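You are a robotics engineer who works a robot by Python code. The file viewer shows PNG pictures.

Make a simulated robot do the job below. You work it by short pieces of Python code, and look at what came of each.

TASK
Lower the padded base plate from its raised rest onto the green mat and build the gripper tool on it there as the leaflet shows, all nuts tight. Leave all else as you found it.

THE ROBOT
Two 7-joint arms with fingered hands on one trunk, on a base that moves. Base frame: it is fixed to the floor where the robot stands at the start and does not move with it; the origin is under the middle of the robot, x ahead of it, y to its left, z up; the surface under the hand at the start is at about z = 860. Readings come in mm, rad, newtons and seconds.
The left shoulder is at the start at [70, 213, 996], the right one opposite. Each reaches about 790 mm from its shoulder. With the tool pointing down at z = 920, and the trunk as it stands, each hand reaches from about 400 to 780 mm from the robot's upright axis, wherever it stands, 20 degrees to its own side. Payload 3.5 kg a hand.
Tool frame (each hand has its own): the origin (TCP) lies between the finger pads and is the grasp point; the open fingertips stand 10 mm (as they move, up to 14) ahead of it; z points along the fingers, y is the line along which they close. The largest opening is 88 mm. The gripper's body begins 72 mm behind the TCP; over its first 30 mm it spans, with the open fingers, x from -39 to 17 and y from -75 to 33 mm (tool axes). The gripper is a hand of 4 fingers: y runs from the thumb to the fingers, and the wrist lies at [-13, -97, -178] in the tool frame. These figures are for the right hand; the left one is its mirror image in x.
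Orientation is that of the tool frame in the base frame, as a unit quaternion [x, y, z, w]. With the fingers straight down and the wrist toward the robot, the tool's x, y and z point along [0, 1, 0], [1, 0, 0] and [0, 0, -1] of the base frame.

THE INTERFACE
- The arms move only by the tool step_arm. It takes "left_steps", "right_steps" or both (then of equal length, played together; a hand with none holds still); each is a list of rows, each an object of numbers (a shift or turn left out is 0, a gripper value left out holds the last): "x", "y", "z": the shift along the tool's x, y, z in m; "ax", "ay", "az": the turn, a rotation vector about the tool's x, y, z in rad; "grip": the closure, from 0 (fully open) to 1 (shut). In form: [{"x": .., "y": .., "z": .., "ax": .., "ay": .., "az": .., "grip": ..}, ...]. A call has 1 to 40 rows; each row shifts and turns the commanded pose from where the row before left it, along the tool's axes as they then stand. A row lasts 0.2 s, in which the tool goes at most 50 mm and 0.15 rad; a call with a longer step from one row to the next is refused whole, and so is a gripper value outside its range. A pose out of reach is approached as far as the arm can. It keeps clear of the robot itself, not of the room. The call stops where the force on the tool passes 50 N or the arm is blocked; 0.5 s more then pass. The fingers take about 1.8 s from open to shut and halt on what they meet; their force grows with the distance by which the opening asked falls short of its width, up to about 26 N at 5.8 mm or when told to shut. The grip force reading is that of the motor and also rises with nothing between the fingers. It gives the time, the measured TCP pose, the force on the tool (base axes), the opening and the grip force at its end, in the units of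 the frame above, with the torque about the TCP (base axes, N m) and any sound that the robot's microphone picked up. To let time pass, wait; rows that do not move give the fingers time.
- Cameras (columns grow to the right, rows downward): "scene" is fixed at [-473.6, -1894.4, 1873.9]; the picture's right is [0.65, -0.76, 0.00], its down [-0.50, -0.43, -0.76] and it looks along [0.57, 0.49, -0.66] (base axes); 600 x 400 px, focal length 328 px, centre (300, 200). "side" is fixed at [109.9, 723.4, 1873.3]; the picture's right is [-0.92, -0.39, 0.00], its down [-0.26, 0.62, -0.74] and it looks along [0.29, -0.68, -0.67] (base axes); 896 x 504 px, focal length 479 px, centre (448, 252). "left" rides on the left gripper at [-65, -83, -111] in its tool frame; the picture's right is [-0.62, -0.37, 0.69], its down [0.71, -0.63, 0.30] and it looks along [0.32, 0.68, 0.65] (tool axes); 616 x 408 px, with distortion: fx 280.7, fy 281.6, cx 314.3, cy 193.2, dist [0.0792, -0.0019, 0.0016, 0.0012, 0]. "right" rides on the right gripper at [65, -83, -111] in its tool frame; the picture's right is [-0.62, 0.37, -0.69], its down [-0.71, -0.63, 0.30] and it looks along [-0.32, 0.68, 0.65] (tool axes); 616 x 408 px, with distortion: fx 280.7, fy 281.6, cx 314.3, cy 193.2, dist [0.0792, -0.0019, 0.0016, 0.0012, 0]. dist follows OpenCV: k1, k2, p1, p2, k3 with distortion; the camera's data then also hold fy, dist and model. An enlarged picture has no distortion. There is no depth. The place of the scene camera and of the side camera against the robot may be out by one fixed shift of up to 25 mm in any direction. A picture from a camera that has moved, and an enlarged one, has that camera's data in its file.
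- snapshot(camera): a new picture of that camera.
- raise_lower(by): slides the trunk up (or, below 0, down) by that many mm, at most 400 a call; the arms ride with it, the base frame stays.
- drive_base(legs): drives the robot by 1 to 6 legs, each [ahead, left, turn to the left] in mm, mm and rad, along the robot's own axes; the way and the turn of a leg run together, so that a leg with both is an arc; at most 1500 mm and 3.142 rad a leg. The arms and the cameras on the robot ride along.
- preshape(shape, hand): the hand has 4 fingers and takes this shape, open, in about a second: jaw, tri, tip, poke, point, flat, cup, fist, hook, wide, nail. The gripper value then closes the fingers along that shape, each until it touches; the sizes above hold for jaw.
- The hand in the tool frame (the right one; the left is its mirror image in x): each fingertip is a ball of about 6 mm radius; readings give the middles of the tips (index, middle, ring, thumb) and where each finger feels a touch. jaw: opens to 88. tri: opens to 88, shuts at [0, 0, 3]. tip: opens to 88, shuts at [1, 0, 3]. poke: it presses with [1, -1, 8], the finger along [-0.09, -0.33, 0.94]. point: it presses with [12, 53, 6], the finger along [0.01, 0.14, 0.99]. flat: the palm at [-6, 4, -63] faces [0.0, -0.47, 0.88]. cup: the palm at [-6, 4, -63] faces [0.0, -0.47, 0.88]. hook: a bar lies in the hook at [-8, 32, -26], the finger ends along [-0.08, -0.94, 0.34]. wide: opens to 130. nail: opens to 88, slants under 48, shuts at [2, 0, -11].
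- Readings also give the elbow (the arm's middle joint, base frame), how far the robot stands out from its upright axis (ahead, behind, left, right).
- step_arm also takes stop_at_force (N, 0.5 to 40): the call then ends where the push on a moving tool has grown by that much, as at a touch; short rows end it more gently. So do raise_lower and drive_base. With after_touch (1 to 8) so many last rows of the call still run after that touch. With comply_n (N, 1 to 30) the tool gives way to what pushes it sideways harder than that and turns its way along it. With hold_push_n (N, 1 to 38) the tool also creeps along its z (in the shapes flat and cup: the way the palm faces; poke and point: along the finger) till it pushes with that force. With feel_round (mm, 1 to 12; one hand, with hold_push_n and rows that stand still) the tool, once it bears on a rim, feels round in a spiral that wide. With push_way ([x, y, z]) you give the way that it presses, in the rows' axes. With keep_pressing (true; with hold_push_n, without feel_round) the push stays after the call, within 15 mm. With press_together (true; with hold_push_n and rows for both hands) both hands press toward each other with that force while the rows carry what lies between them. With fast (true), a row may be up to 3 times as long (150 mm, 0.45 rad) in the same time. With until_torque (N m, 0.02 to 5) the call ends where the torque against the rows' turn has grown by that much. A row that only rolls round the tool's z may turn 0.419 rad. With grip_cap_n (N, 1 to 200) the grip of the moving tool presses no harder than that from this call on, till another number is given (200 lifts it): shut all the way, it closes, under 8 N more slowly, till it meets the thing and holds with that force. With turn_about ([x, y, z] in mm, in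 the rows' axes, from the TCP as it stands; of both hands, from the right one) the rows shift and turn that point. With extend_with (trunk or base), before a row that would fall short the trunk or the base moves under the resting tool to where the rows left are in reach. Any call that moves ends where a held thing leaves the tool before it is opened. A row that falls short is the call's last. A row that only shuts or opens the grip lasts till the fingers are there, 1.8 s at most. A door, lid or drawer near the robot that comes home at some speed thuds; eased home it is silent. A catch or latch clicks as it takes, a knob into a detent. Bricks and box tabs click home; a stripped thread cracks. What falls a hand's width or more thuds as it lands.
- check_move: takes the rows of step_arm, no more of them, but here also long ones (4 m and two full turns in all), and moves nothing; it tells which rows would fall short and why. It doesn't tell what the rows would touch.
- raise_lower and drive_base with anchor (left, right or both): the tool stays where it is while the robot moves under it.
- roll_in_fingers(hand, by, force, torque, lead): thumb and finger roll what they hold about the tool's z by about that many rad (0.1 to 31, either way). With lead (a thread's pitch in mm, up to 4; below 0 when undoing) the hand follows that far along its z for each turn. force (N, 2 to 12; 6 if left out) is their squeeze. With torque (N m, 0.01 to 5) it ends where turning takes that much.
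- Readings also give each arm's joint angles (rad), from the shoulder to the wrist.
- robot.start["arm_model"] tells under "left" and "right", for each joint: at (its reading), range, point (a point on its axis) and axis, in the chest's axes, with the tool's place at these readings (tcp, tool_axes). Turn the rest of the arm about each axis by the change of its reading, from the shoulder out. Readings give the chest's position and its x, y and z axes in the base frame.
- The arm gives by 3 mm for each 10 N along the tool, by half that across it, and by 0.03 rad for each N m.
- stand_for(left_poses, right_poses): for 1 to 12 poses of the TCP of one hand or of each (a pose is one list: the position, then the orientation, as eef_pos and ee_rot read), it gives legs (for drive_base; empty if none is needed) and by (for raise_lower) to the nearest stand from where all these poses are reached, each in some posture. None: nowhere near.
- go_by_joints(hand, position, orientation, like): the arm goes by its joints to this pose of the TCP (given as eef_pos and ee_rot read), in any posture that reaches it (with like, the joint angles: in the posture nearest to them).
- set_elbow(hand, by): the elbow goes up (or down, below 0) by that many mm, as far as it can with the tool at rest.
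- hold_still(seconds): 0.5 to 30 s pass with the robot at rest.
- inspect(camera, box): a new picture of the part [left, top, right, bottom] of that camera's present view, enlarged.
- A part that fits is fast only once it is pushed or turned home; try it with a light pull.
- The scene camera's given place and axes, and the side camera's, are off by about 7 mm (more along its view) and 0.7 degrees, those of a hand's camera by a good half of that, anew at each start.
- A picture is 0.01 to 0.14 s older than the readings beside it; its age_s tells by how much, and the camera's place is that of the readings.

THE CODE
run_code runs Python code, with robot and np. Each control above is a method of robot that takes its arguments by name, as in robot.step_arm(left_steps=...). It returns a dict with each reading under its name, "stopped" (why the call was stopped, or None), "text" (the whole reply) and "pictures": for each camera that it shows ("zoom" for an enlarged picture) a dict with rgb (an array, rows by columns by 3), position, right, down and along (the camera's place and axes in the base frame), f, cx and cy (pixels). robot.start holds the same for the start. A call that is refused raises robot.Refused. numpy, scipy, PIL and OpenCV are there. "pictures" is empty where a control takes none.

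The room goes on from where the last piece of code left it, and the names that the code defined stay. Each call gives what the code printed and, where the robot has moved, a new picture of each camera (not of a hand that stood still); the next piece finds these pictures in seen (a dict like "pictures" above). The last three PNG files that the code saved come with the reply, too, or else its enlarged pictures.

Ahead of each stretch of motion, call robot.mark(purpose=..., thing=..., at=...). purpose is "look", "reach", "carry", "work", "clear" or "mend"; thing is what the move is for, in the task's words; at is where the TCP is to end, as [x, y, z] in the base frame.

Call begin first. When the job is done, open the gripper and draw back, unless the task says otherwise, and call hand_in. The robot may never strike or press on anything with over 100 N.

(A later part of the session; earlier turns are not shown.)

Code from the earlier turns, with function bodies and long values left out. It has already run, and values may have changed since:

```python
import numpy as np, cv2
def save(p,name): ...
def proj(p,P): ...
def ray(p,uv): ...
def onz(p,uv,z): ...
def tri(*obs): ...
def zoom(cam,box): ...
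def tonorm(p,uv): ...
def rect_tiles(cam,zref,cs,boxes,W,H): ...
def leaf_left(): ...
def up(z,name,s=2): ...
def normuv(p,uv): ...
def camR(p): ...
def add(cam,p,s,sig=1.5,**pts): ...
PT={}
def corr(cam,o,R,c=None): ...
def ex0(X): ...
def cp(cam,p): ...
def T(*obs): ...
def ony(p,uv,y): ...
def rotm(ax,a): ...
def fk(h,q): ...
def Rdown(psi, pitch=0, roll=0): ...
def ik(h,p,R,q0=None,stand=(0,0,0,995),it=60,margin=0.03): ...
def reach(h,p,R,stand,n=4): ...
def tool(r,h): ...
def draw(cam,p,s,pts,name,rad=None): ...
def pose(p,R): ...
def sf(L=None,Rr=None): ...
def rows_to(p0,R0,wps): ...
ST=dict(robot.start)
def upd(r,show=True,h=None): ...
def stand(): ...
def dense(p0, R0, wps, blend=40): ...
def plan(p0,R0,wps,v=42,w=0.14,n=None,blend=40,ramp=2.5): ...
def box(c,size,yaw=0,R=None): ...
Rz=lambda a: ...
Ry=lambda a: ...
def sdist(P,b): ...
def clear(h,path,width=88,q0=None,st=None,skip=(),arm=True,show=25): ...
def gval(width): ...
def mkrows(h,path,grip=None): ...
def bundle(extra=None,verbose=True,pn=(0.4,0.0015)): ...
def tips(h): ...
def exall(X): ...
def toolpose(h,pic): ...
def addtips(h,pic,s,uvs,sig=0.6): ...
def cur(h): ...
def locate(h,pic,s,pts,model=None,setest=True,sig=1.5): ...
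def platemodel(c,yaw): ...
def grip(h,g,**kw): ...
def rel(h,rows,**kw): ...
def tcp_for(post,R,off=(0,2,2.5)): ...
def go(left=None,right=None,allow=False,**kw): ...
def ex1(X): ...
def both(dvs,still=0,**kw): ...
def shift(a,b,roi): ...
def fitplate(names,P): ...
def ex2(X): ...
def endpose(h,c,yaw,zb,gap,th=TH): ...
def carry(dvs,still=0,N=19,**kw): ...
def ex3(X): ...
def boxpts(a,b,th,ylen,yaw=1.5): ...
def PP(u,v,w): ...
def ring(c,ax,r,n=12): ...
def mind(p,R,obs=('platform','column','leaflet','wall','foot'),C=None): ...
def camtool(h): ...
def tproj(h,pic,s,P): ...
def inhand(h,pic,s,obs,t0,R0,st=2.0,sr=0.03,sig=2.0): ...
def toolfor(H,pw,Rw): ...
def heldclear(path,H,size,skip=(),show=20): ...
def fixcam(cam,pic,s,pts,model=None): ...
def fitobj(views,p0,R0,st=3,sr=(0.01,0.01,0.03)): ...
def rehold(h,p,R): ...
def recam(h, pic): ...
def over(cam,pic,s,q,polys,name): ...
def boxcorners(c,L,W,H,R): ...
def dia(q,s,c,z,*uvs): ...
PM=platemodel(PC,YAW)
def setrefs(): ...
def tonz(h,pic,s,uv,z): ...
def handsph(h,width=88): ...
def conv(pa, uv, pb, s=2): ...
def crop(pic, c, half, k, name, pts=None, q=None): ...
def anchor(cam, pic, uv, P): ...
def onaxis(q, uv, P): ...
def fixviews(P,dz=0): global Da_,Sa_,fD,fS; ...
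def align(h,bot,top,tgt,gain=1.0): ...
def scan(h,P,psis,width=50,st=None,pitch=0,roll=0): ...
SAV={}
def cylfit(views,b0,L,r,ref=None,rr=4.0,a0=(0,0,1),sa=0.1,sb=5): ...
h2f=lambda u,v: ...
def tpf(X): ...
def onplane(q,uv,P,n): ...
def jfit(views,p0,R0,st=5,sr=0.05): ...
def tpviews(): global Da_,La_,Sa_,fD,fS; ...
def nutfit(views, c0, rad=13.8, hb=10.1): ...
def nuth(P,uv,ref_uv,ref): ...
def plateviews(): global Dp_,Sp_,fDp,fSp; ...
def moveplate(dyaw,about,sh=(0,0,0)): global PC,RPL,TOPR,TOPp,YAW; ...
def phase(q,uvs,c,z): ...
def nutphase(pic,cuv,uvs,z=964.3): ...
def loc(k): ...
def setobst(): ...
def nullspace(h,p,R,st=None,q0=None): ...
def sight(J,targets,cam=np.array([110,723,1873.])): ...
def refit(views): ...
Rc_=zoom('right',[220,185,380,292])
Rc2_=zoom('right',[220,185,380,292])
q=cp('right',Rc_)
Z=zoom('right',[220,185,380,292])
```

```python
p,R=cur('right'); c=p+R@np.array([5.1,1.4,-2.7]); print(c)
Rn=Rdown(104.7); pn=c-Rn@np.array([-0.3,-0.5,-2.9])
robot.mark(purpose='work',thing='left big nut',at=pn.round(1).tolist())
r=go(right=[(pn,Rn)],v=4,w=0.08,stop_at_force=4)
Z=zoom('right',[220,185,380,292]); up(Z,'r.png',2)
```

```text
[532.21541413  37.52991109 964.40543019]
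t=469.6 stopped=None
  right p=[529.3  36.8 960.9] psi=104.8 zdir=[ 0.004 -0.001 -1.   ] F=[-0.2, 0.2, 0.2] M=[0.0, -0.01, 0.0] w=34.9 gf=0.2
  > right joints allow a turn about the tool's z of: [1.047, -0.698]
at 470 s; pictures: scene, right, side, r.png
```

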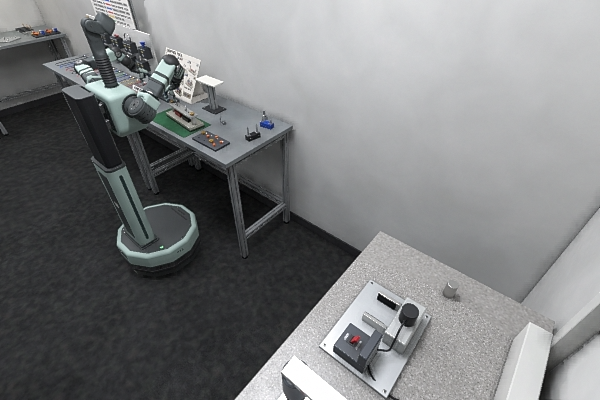

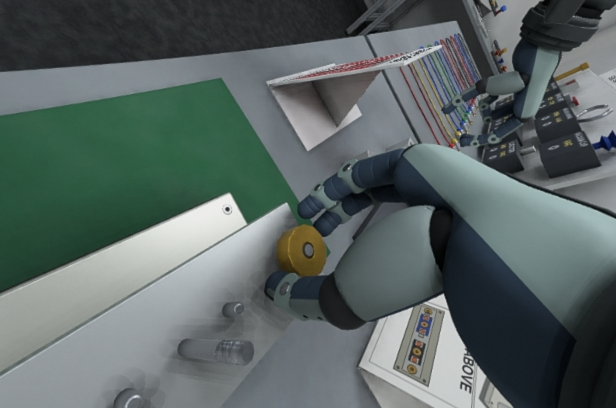

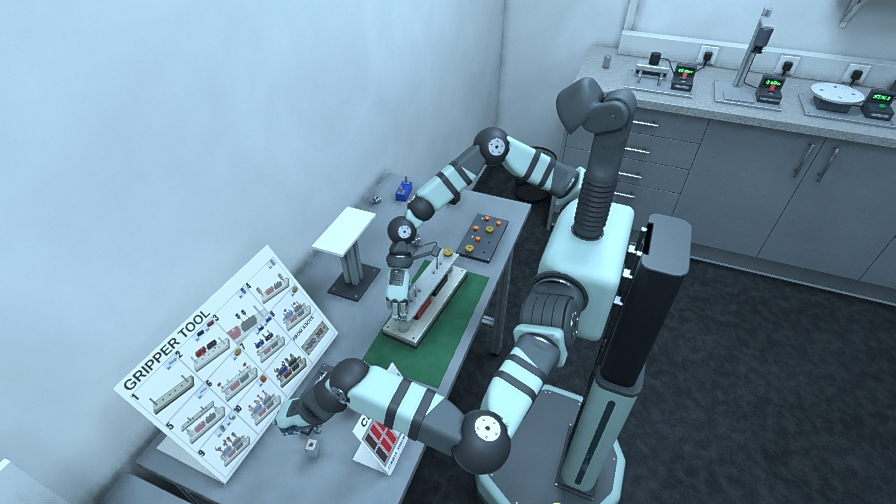

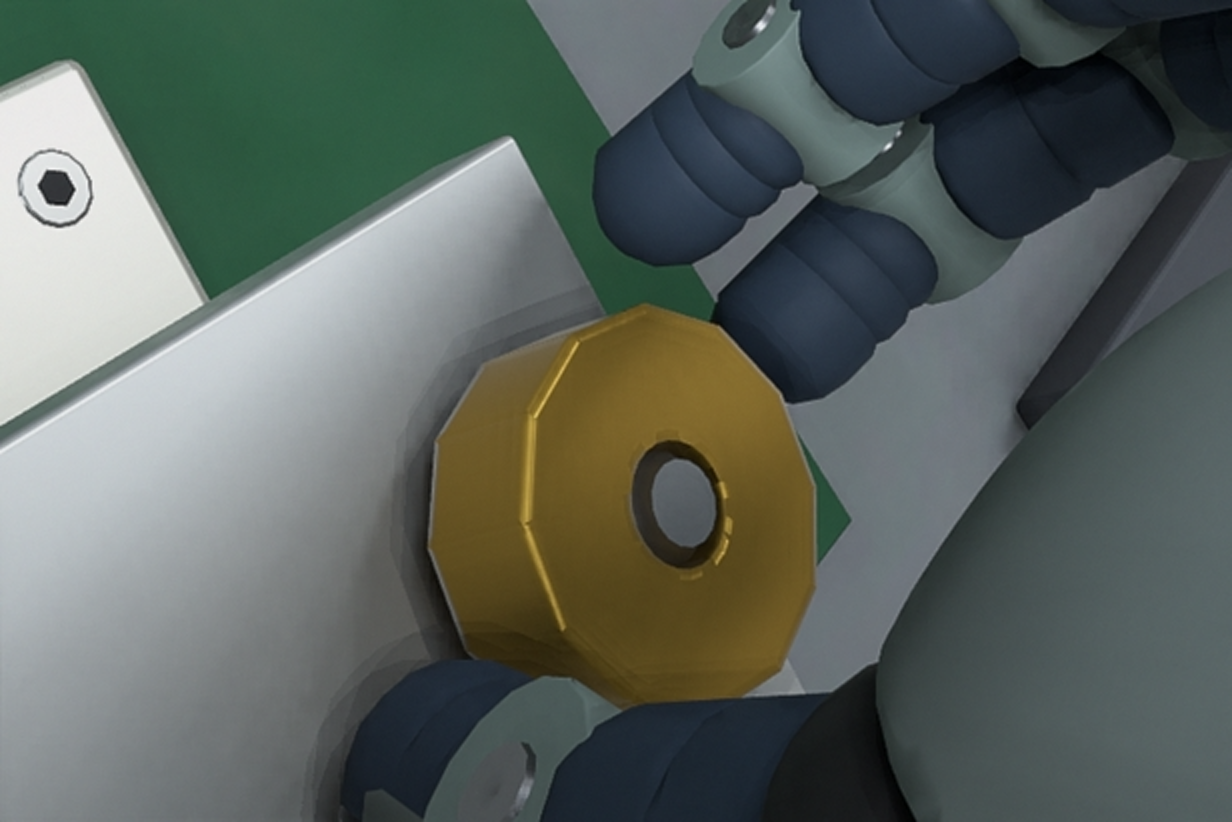

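```python
c=tonz('right',Z,2,(679,504),-3.4); print(c)
d=c[:2]-[-0.8,-0.6]
r=rel('right',[dict(x=d[0]/2000,y=d[1]/2000,grip=gval(30))]*2)
r=grip('right',gval(7),grip_cap_n=26)
Z=zoom('right',[220,185,380,292]); up(Z,'r.png',2)
```

```text
[-1.91065257 -2.3107608  -3.4       ]
t=470.3 stopped=None
  right p=[531.1  34.9 962.8] psi=104.8 zdir=[ 0.004 -0.001 -1.   ] F=[-1.0, 0.0, -0.3] M=[0.0, 0.0, 0.0] w=29.4 gf=0.0
  > right joints allow a turn about the tool's z of: [1.047, -0.698]
t=471.8 stopped=None
  right p=[531.7  35.6 961.3] psi=104.8 zdir=[ 0.004 -0.001 -1.   ] F=[-0.4, -1.5, 1.3] M=[-0.01, 0.01, 0.05] w=16.4 gf=25.6
  > left_mean force: [0.26, 0.06, -0.21]
  > right_mean force: [0.6, -0.02, 0.54]
  > right_touch: [[5.7, 12.1, 3.7], [-7.8, 14.2, 3.5], -, [0.4, -11.8, 1.7]]
  > right joints allow a turn about the tool's z of: [1.047, -0.698]
  tips [[8.8, 13.6, 3.5], [-9.3, 15.5, 2.5], [-21.5, -5.1, -52.6], [-0.3, -14.6, 1.8]]
at 472 s; pictures: scene, right, side, r.png
```

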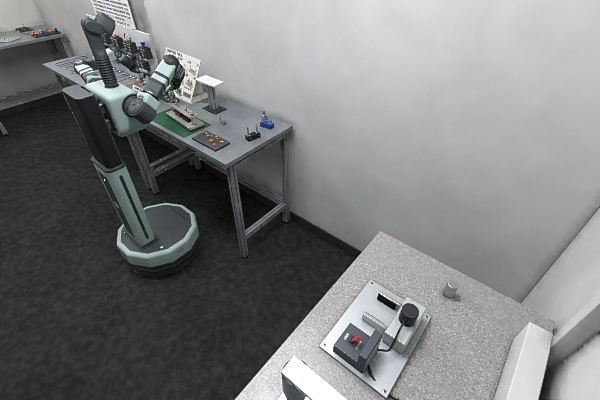

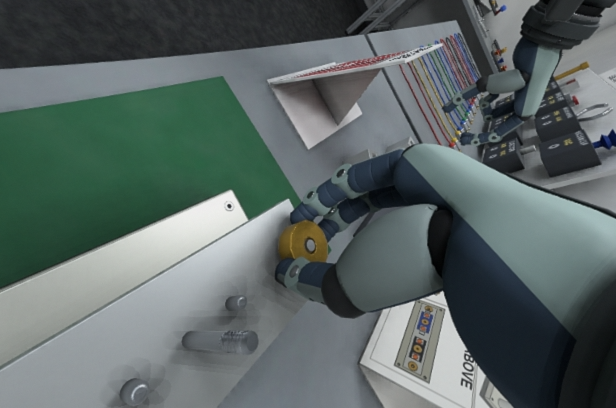

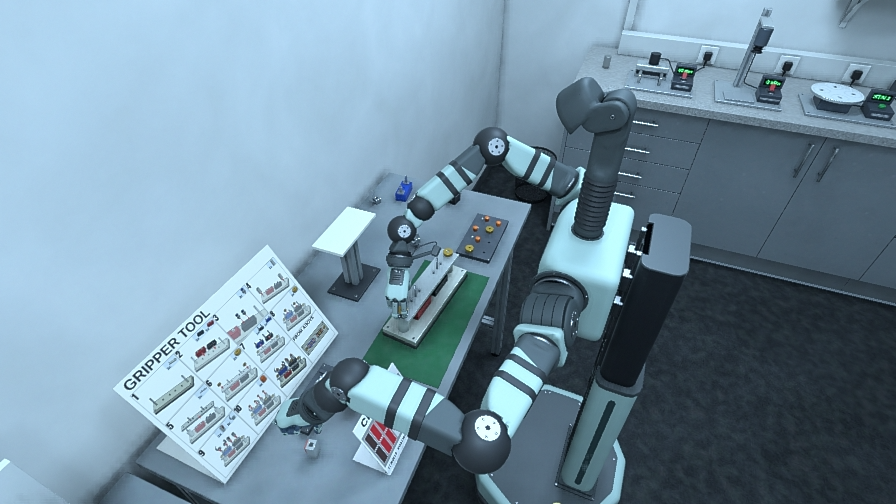

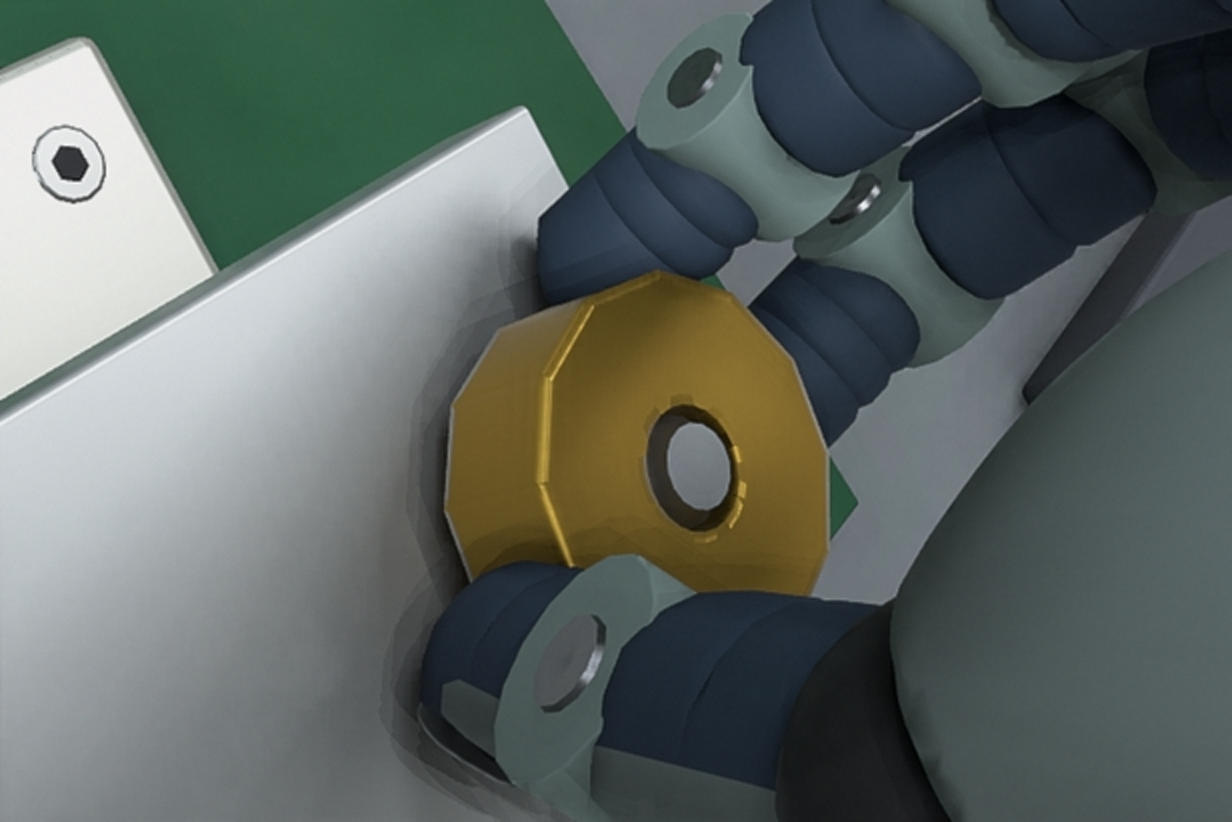

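```python
print(nutphase(Z,(692,468),[(658,271),(589,304),(548,376),(542,485),(827,445),(830,545)]))
r=rel('right',[dict(az=0.05)]*7+[{}]*2,until_torque=0.22,stop_at_force=5)
print(ST['right_fingertips'])
Z=zoom('right',[220,185,380,292]); up(Z,'r.png',2)
```

```text
[30.   1.  29.2  0.2  2.5  2.4] [13.8 13.5 13.5 13.5 14.1 14. ]
0.9
t=475.3 stopped=None
  right p=[531.2  36.1 961.2] psi=85.5 zdir=[ 0.004  0.01  -1.   ] F=[-0.2, -2.2, -0.1] M=[0.03, -0.02, 0.22] w=15.2 gf=25.8
  > left_mean force: [0.18, 0.14, 0.13]
  > right_mean force: [-1.0, -2.28, -0.05]
  > right_touch: [[6.0, 11.9, 2.7], [-7.0, 12.6, 3.0], -, [0.6, -12.5, 2.1]]
  > right joints allow a turn about the tool's z of: [0.698, -1.047]
[[8.0, 13.8, 3.8], [-9.3, 15.5, 2.5], [-20.6, -3.9, -55.7], [-0.7, -16.2, 2.2]]
at 475 s; pictures: scene, right, side, r.png
```

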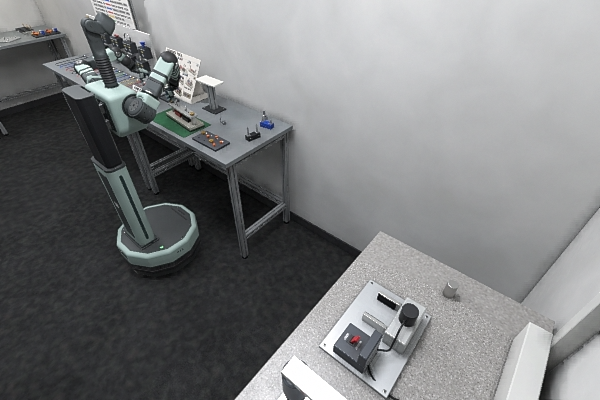

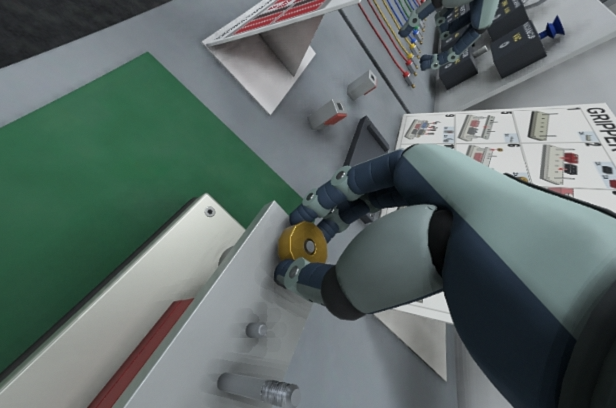

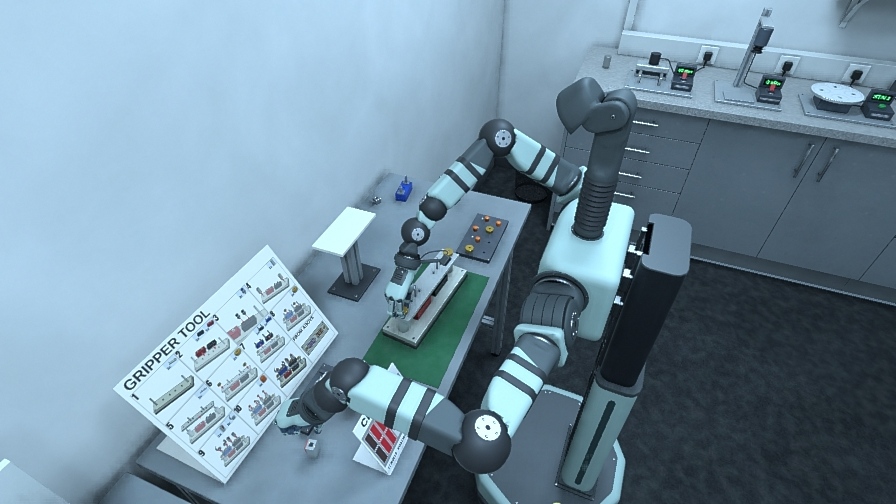

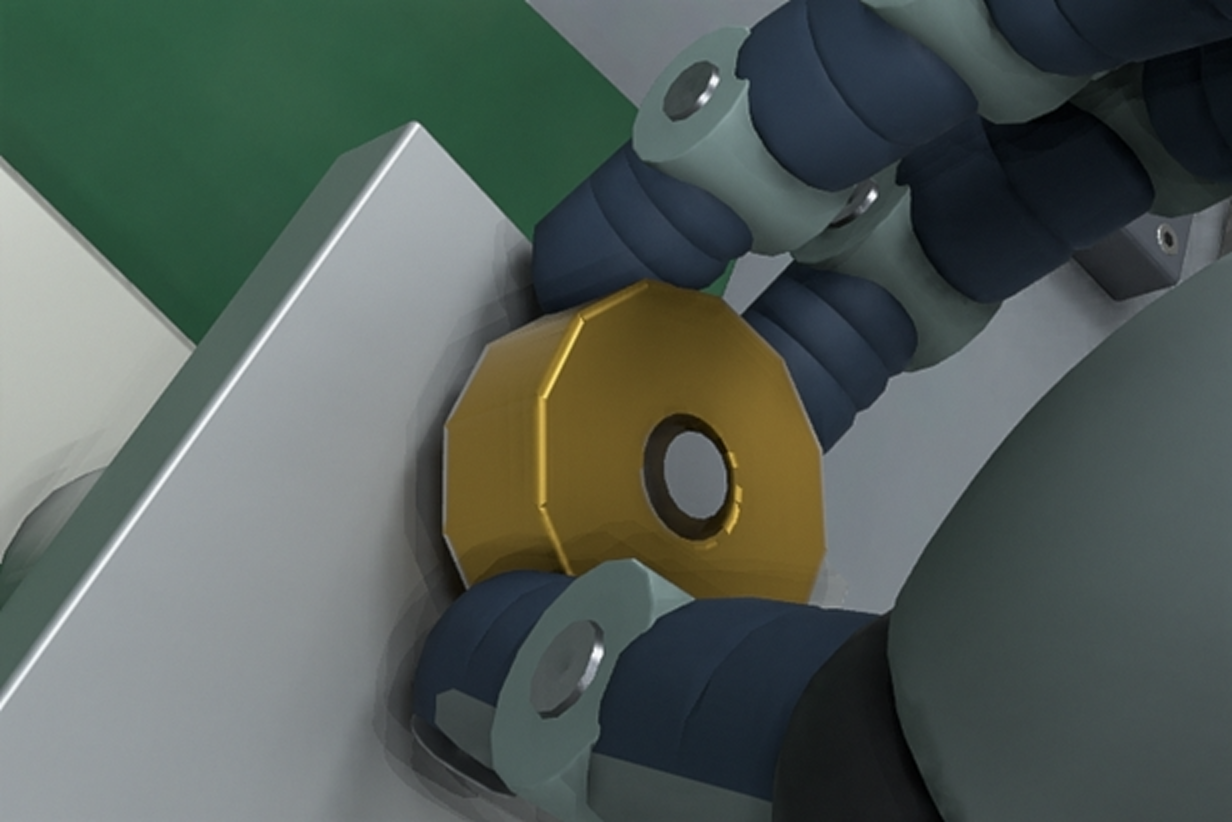

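```python
print(nutphase(Z,(688,476),[(648,281),(581,319),(542,397),(543,507),(820,452),(825,550)]))
r=rel('right',[dict(az=0.04)]*5+[{}]*2,until_torque=0.12,stop_at_force=4)
print(ST['right_fingertips'])
Z=zoom('right',[220,185,380,292]); up(Z,'r.png',2)
```

```text
[13.  14.4 13.9 14.8 13.6 13.9] [13.7 13.4 13.5 13.4 13.9 13.9]
13.9
t=477.1 stopped=stopped in row 7 (right hand): the force on the tool changed by as much as was asked; the commanded pose now lies on the row's line, as far along as the tool got
  right p=[535.2  34.9 962.3] psi=74.1 zdir=[ 0.005  0.007 -1.   ] F=[5.1, 0.5, -0.9] M=[0.06, 0.01, 0.0] w=14.7 gf=25.8
  > left_mean force: [-0.22, 0.86, 0.39]
  > right_mean force: [3.51, 1.8, -0.46]
  > right_touch: [[6.3, 12.9, 3.8], [-4.8, 10.7, 1.3], -, [3.5, -12.2, 1.8]]
  > right joints allow a turn about the tool's z of: [0.524, -1.222]
  > stopped in row 7 (right hand): the force on the tool changed by as much as was asked; the commanded pose now lies on the row's line, as far along as the tool got
[[7.6, 15.7, 3.6], [-7.0, 14.6, 1.6], [-20.6, -3.9, -55.7], [3.9, -16.3, 2.1]]
at 477 s; pictures: scene, right, side, r.png
```

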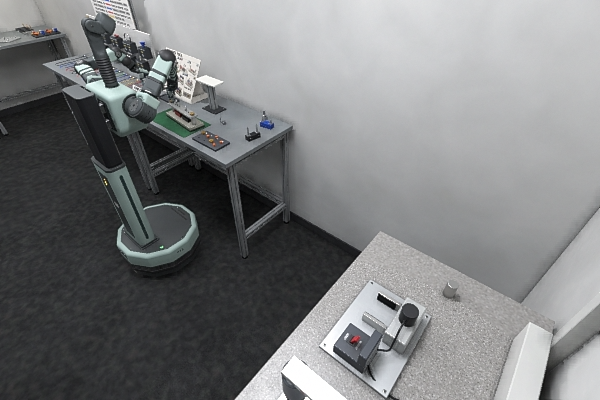

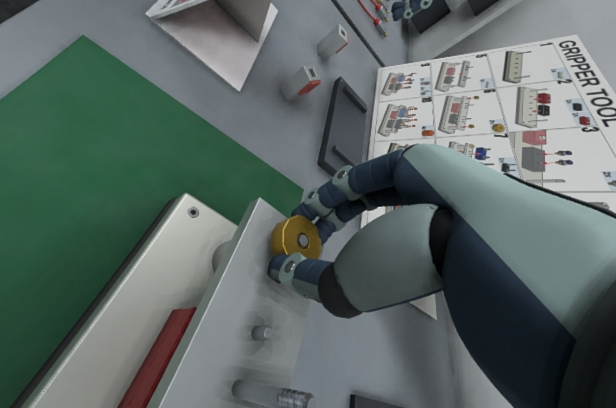

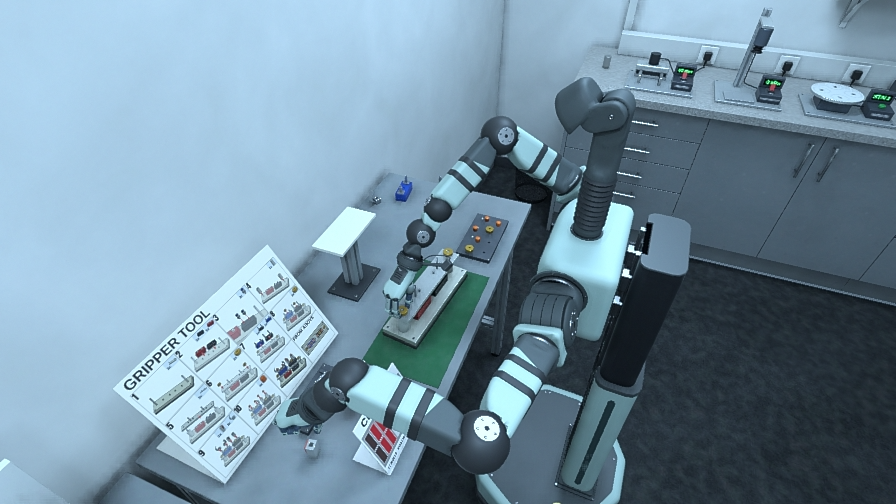

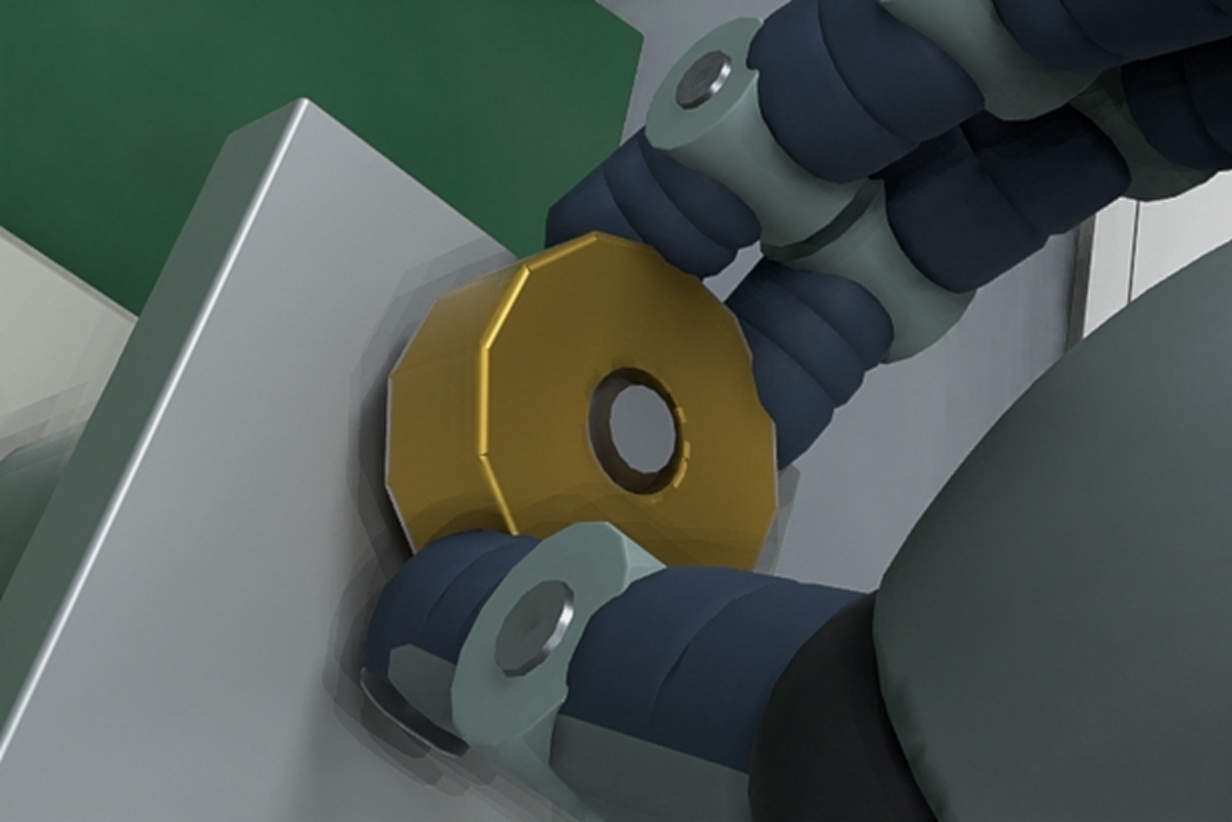

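```python
print(nutphase(Z,(637,430),[(597,232),(527,267),(484,348),(483,455),(773,420),(777,508)]))
print(tonz('right',Z,2,(637,430),-2.0))
q=cp('right',Z); print(onz(q,np.array((637,430))/2,964.3), onz(q,np.array((303,99))/2,950.75), PM['TNL'])
print(r['text'])
fixviews(PM['postL'],-8)
```

```text
[ 1.8  2.7  3.   2.5 28.9  2.1] [13.9 13.7 13.7 13.7 13.6 13.9]
1.9
[ 2.84434491  0.51684084 -2.        ]
[532.85736307  38.46762396 964.3       ] [507.63749897  55.30313898 950.75      ] [507.19902316  55.57458255 950.75      ]
time: 477.1
left_eef_pos: [566.6, 396.4, 975.4]
left_ee_rot: [0.609, 0.793, 0.0, 0.0]
left_ft_force: [0.2, 0.4, 0.1]
left_mean force: [-0.22, 0.86, 0.39]
left_moment: [-0.01, -0.02, -0.01]
left_grip_width: 41.7
left_gripper_force: 0.1
left_shape: tri
left_fingertips: [[-6.7, 26.9, 5.3], [6.7, 26.4, 3.0], [20.7, -6.5, -46.3], [0.5, -27.5, 3.3]]
left_joint angles: [2.862, 1.489, 0.461, 1.649, 1.136, 0.138, -1.227]
left_elbow: [202.9, 372.7, 1175.3]
right_eef_pos: [535.2, 34.9, 962.3]
right_ee_rot: [0.138, 0.99, 0.004, 0.002]
right_ft_force: [5.1, 0.5, -0.9]
right_mean force: [3.51, 1.8, -0.46]
right_moment: [0.06, 0.01, 0.0]
right_grip_width: 14.7
right_gripper_force: 25.8
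right_shape: tri
right_fingertips: [[7.6, 15.7, 3.6], [-7.0, 14.6, 1.6], [-20.6, -3.9, -55.7], [3.9, -16.3, 2.1]]
right_touch: [[6.3, 12.9, 3.8], [-4.8, 10.7, 1.3], -, [3.5, -12.2, 1.8]]
right_joint angles: [2.288, -0.175, 0.796, 1.646, 0.059, -0.213, -0.77]
right_elbow: [401.5, -271.4, 1318.6]
right joints allow a turn about the tool's z of: [0.524, -1.222]
trunk travel left (down, up): [-708.0, 132.0]
robot x, y, heading: [100.4, -129.6, 0.006]
stands out: [522.0, 265.0, 569.0, 272.0]
chest position: [104.4, -128.2, 1144.3]
chest axes: [[1.0, 0.003, -0.004], [-0.003, 1.0, -0.0025], [0.004, 0.0025, 1.0]]
stopped in row 7 (right hand): the force on the tool changed by as much as was asked; the commanded pose now lies on the row's line, as far along as the tool got
at 477 s; pictures: s.png, d.png
```

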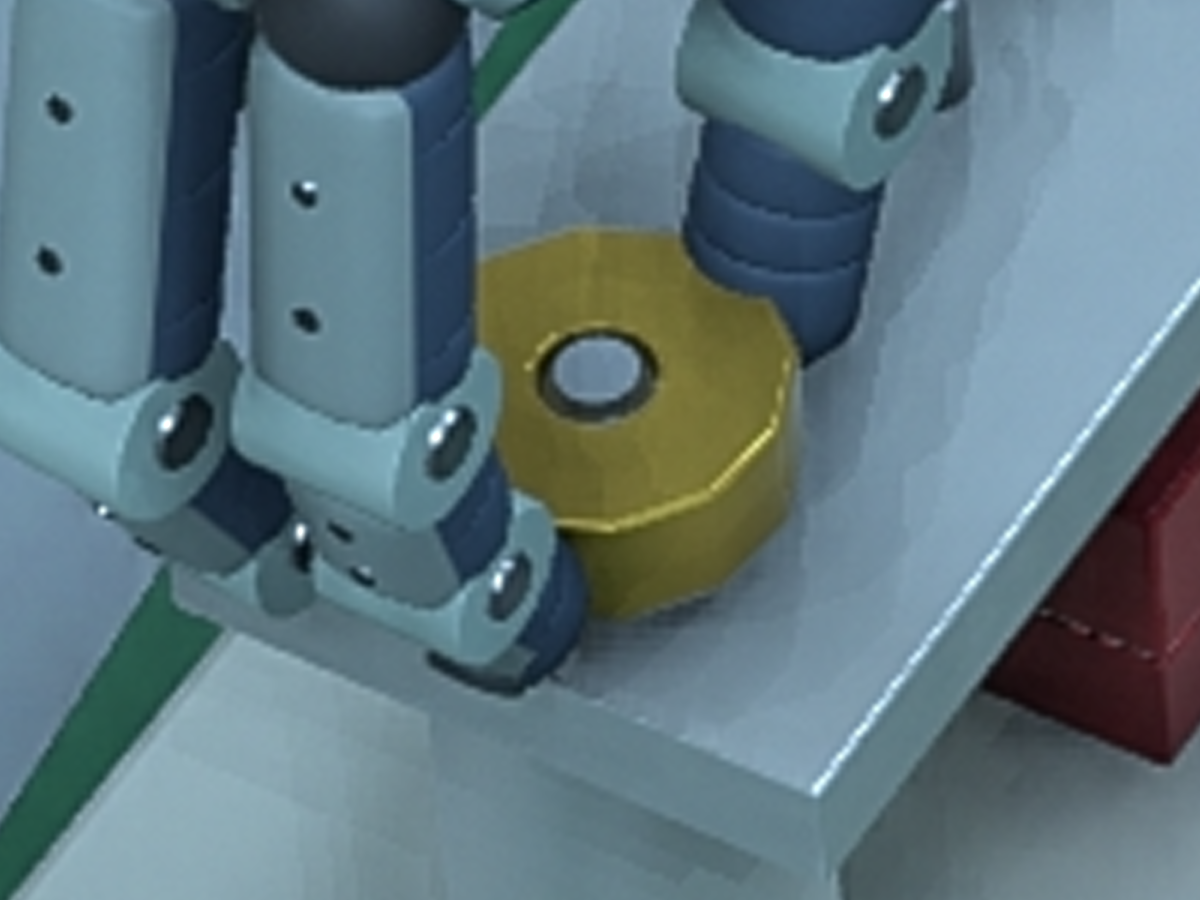

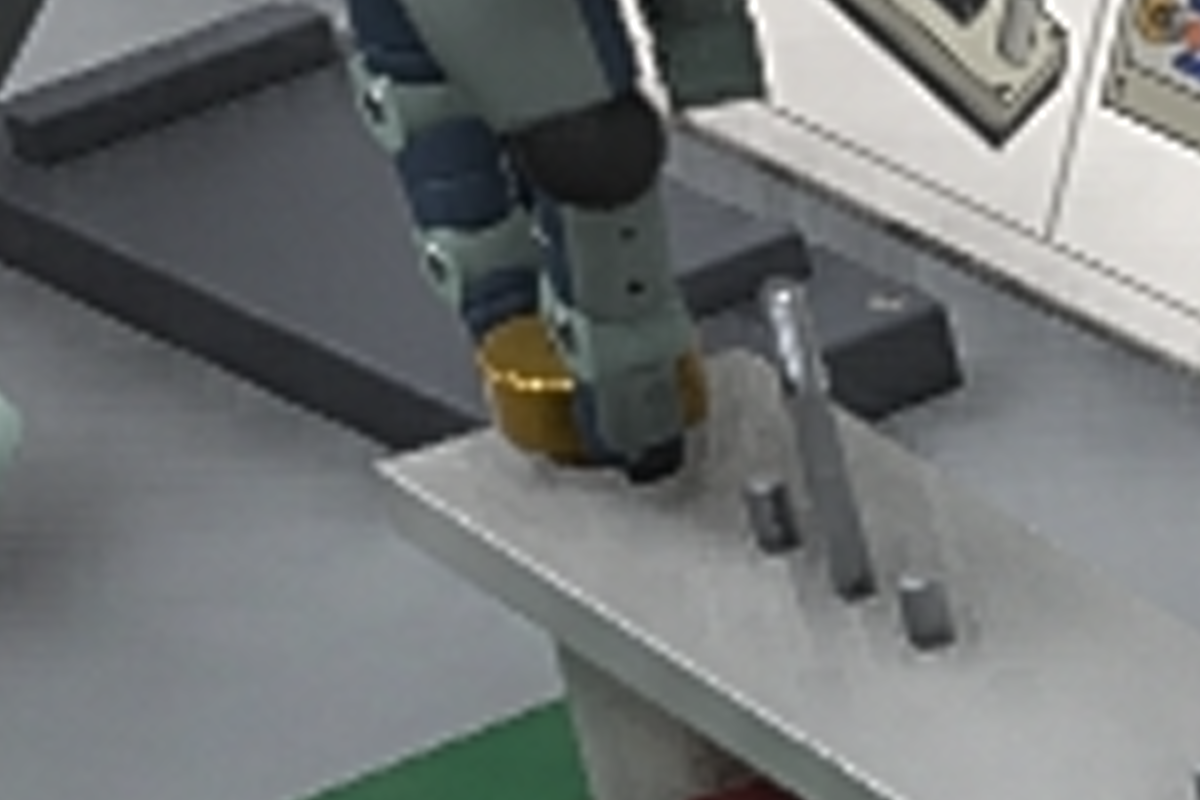

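```python
r=upd(robot.hold_still(seconds=0.5),True,'right'); print(ST['right_fingertips'])
Z2=zoom('right',[220,185,380,292]); up(Z2,'r.png',2)
```

```text
t=477.6 stopped=None
  right p=[535.   34.8 962.3] psi=74.1 zdir=[ 0.007  0.005 -1.   ] F=[5.1, -0.1, -0.6] M=[0.03, -0.03, 0.01] w=15.0 gf=26.3
  > left_mean force: [0.32, -0.04, -0.11]
  > right_mean force: [5.09, 0.21, 0.17]
  > right_touch: [[7.0, 13.1, 4.0], [-6.6, 9.9, 1.4], -, [4.2, -12.6, 1.7]]
[[7.6, 15.7, 3.6], [-7.6, 12.8, 1.8], [-20.6, -3.9, -55.7], [3.4, -15.6, 2.2]]
at 478 s; pictures: scene, side, r.png
```

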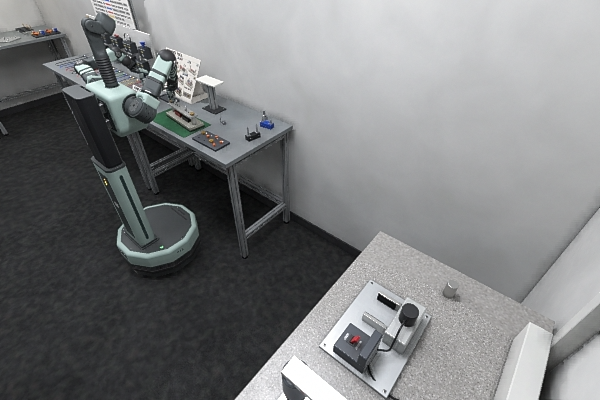

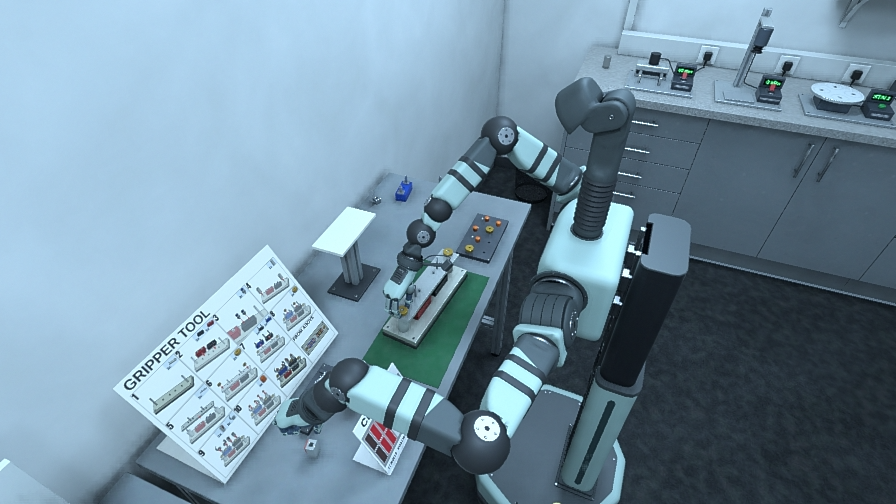

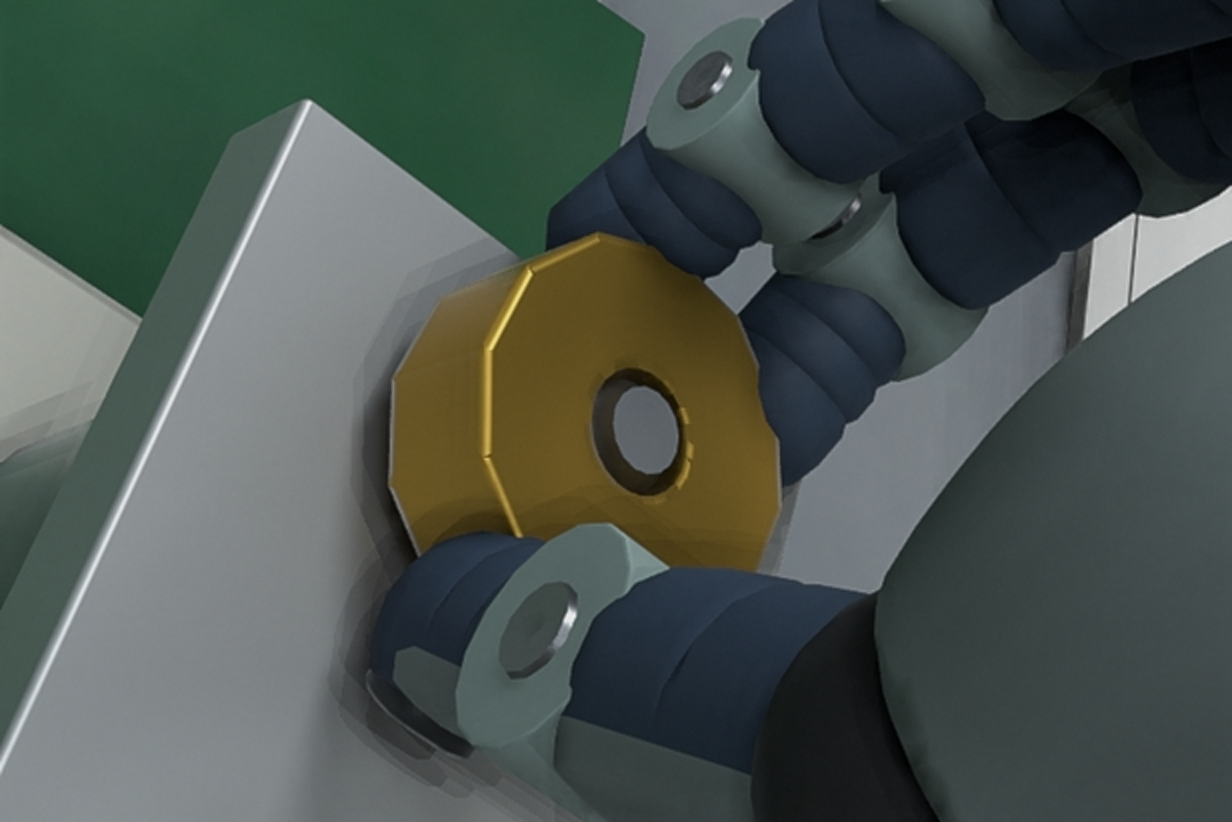

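```python
robot.mark(purpose='clear',thing='left big nut',at=[535,35,962])
r=grip('right',gval(40))
Z=zoom('right',[220,185,380,292]); up(Z,'r.png',2)
print(SAV.keys()); print({k:np.round(v,1).tolist() for k,v in PT.items()})
```

```text
t=479.9 stopped=None
  right p=[535.1  34.5 962.3] psi=74.1 zdir=[ 0.005  0.003 -1.   ] F=[-0.3, 0.4, 0.0] M=[0.0, -0.01, 0.01] w=40.9 gf=0.1
  > left_mean force: [0.21, 0.22, -0.06]
  > right_mean force: [0.67, 0.35, -0.23]
  > right joints allow a turn about the tool's z of: [0.524, -1.222]
  tips [[7.2, 26.1, 3.5], [-7.1, 26.4, 2.5], [-21.0, -6.0, -47.4], [-0.2, -27.2, 1.5]]
dict_keys(['h2a', 'n1a', 's1a', 'h2a_q', 'Sb', 'h2b', 'h2b_q'])
{'bh1': [629.3, -371.1, 885.3], 'bh2': [597.9, -376.5, 885.0], 'blh': [821.8, -527.0, 891.2], 'blt1': [816.7, -495.9, 923.6], 'blt2': [826.7, -557.2, 923.4], 'c1': [483.5, -376.9, 888.2], 'c2': [509.7, -424.0, 887.8], 'c3': [491.8, -486.3, 888.1], 'c4': [448.9, -477.9, 888.0], 'd1': [755.6, -9.0, 1097.9], 'd2': [756.6, -60.6, 1098.2], 'd3': [757.8, -102.5, 1098.4], 'd4': [759.4, -154.5, 1098.1], 'f_BL': [791.9, -26.1, 869.8], 'f_BR': [794.9, -135.8, 869.9], 'f_FL': [719.9, -28.0, 869.9], 'f_FR': [722.9, -137.8, 870.0], 'ft1': [447.0, -335.4, 894.5], 'ft2': [448.5, -385.2, 894.5], 'g1': [539.0, 263.0, 904.3], 'g2': [565.6, 395.9, 904.0], 'h1': [668.9, -296.4, 880.4], 'h2': [889.1, -447.5, 881.0], 'kh': [667.4, -564.0, 890.9], 'kt1': [697.8, -569.0, 947.3], 'kt2': [636.4, -559.0, 947.8], 'lf_R': [694.6, 101.9, 864.3], 'lf_T': [845.5, 102.0, 1125.1], 'm_BL': [596.2, 153.0, 861.9], 'm_BR': [607.0, -245.5, 862.1], 'm_FL': [386.9, 147.3, 861.8], 'n1': [726.0, -219.2, 875.1], 'n2': [818.2, -344.2, 875.0], 'n3': [491.3, -323.4, 888.5], 'n4': [464.2, -433.9, 888.6], 'p_BL': [793.1, 56.9, 1089.1], 'p_BR': [800.4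, -218.4, 1088.9], 'p_FL': [715.2, 55.0, 1089.0], 'p_FR': [722.5, -220.6, 1089.0], 'postL': [754.2, 39.8, 1162.6], 'postR': [760.6, -203.4, 1162.6], 'redk1': [832.6, 49.3, 895.0], 's1': [809.6, -269.4, 911.2], 's2': [734.6, -432.3, 911.2], 'thL': [634.5, 406.6, 893.4], 'thR': [641.3, 162.5, 893.3], 'ts1': [425.4, -312.0, 875.0], 'ts2': [528.4, -506.8, 874.6], 'tsL': [636.5, 342.2, 935.0], 'tsR': [639.6, 226.6, 934.7], 'tip0': [779.3, -193.2, 1183.7], 'tip1': [780.1, -208.0, 1183.5], 'tip2': [774.2, 34.8, 1182.3], 'tip3': [773.7, 49.2, 1183.0], 'tip4': [782.5, -232.9, 1159.4], 'tip5': [779.8, -239.4, 1147.2], 'tip6': [785.1, 67.9, 1159.7], 'tip7': [783.3, 76.0, 1148.2], 'postL2': [769.7, 39.6, 1162.6], 'd12': [769.5, -9.7, 1097.9], 'd22': [768.3, -61.6, 1098.2], 'd32': [767.7, -103.7, 1098.4], 'd42': [767.4, -155.2, 1098.1], 'p_BL2': [809.2, 54.6, 1089.1], 'p_BR2': [805.1, -220.8, 1088.9], 'p_FL2': [731.3, 55.9, 1089.0], 'p_FR2': [727.2, -219.7, 1089.0], 'postR2': [766.9, -203.7, 1162.5], 'postL3': [765.1, 29.4, 1162.7], 'postR3': [754.7, -213.7, 1162.7], 'p_BR3': [793.0, -231.5, 1088.9], 'p_BL3': [805.0, 43.8, 1089.1], 'd13': [763.0, -19.3, 1097.9], 'd23': [760.6, -71.3, 1098.2], 'd33': [759.0, -112.8, 1098.4], 'd43': [757.0, -164.8, 1098.1], 'p_FL3': [727.2, 47.2, 1088.9], 'p_FR3': [715.2, -228.0, 1088.9], 'redk2': [868.8, 49.1, 894.0], 'd14': [533.5, -9.7, 899.8], 'd24': [531.2, -61.4, 899.9], 'd34': [529.4, -103.6, 899.8], 'd44': [527.0, -155.1, 899.8], 'p_BL4': [575.5, 53.4, 890.7], 'p_BR4': [563.0, -222.0, 890.7], 'p_FL4': [497.6, 56.8, 890.7], 'p_FR4': [485.2, -218.3, 890.7], 'postL4': [535.5, 38.9, 964.4], 'postR4': [524.8, -204.1, 964.4], 'tip8': [625.7, -405.2, 918.9], 'tip9': [611.0, -408.2, 918.9], 'tip10': [779.6, 37.7, 931.2], 'tip11': [779.3, 51.8, 930.7],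 'bc1': [651.8, -386.9, 885.4], 'bc2': [581.7, -398.9, 885.0], 'bc4': [645.2, -348.2, 885.2], 'redb2': [817.3, 30.0, 859.3], 'redb3': [817.4, 69.5, 859.0], 'redc1': [886.4, 29.0, 887.7], 'redc2': [814.8, 29.3, 888.4], 'redc3': [815.4, 68.4, 888.2]}
at 480 s; pictures: scene, right, side, r.png
```

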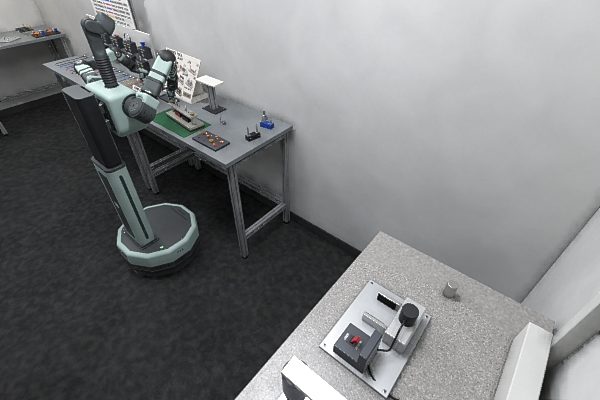

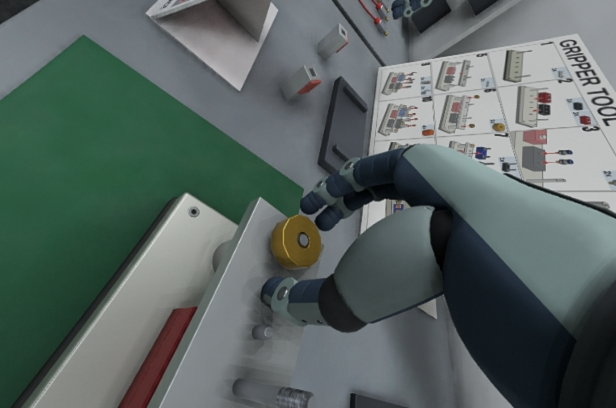

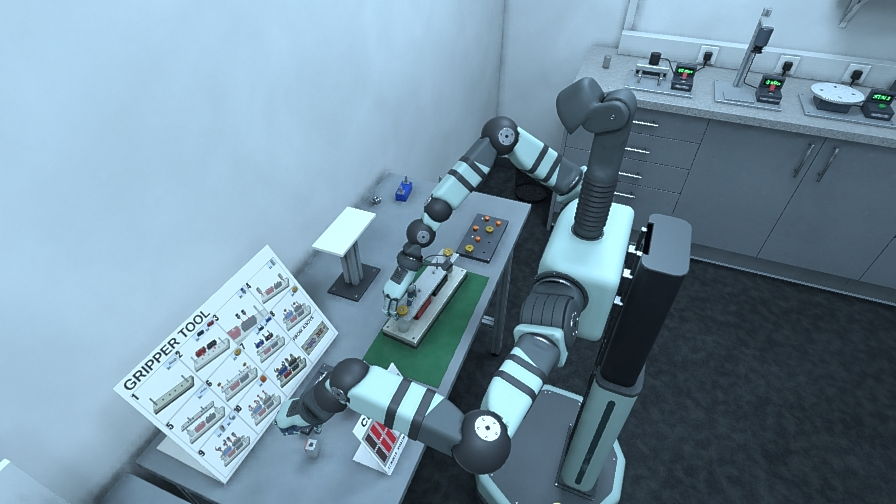

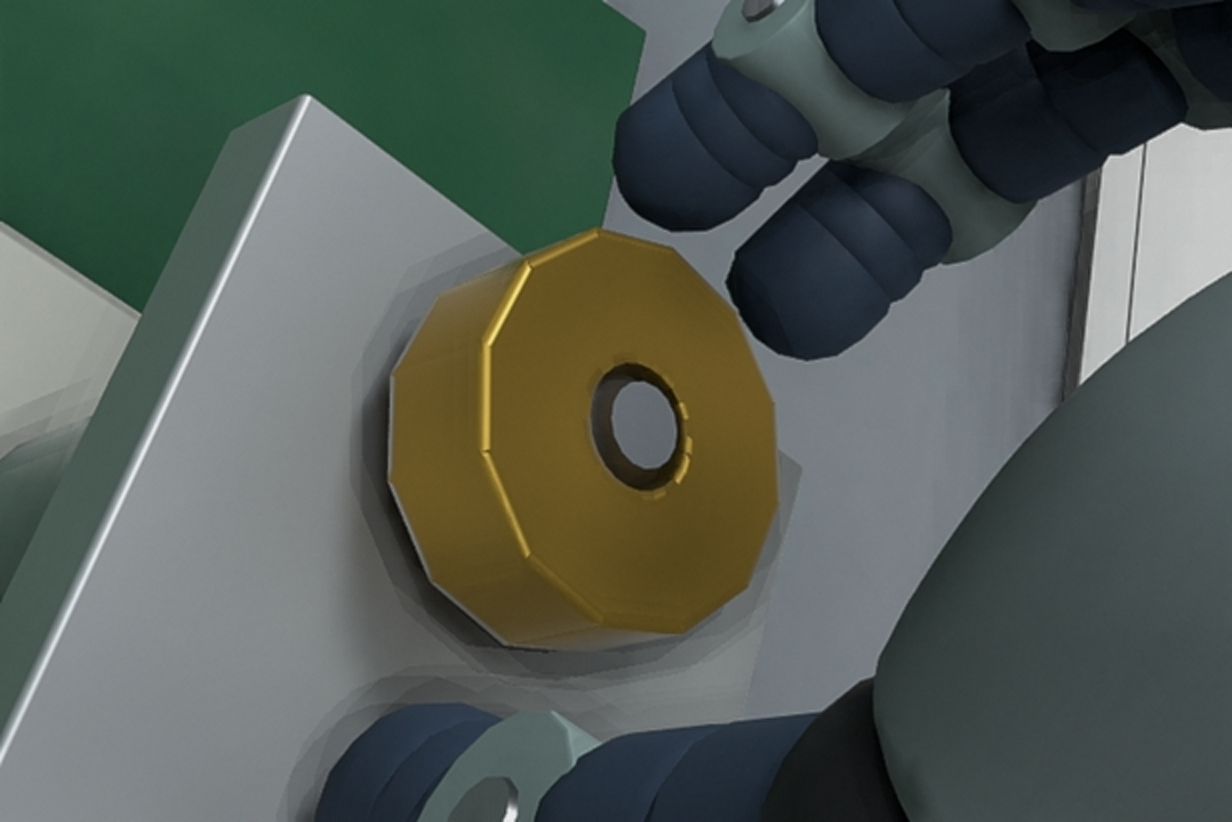

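```python
print(nutphase(Z,(638,427),[(600,228),(527,264),(486,344),(485,451),(528,554),(774,402),(778,505),(748,590),(683,632)]))
L1=zoom('side',[235,285,345,395]); up(L1,'l1.png',2)
uv=proj(cp('scene',seen['scene']),np.array([745,-545,900])); print(uv)
Db=zoom('scene',[uv[0]-50,uv[1]-33,uv[0]+50,uv[1]+33]); fDb=crop(Db,proj(cp('scene',Db),np.array([745,-545,900])),(130,100),4.5,'d.png')
uv=proj(cp('side',seen['side']),np.array([800,-500,900])); print(uv)
Sb=zoom('side',[uv[0]-75,uv[1]-42,uv[0]+75,uv[1]+42]); fSb=crop(Sb,proj(cp('side',Sb),np.array([800,-500,900])),(200,130),3,'s.png')
```

```text
[0.9 2.9 2.5 2.3 2.4 3.4 2.1 2.6 3.1] [14.  13.7 13.7 13.6 13.6 14.  13.9 14.2 13.9]
2.5
[259.81391422 126.6954552 ]
[405.6058772  191.13346078]
at 480 s; pictures: l1.png, d.png, s.png
```

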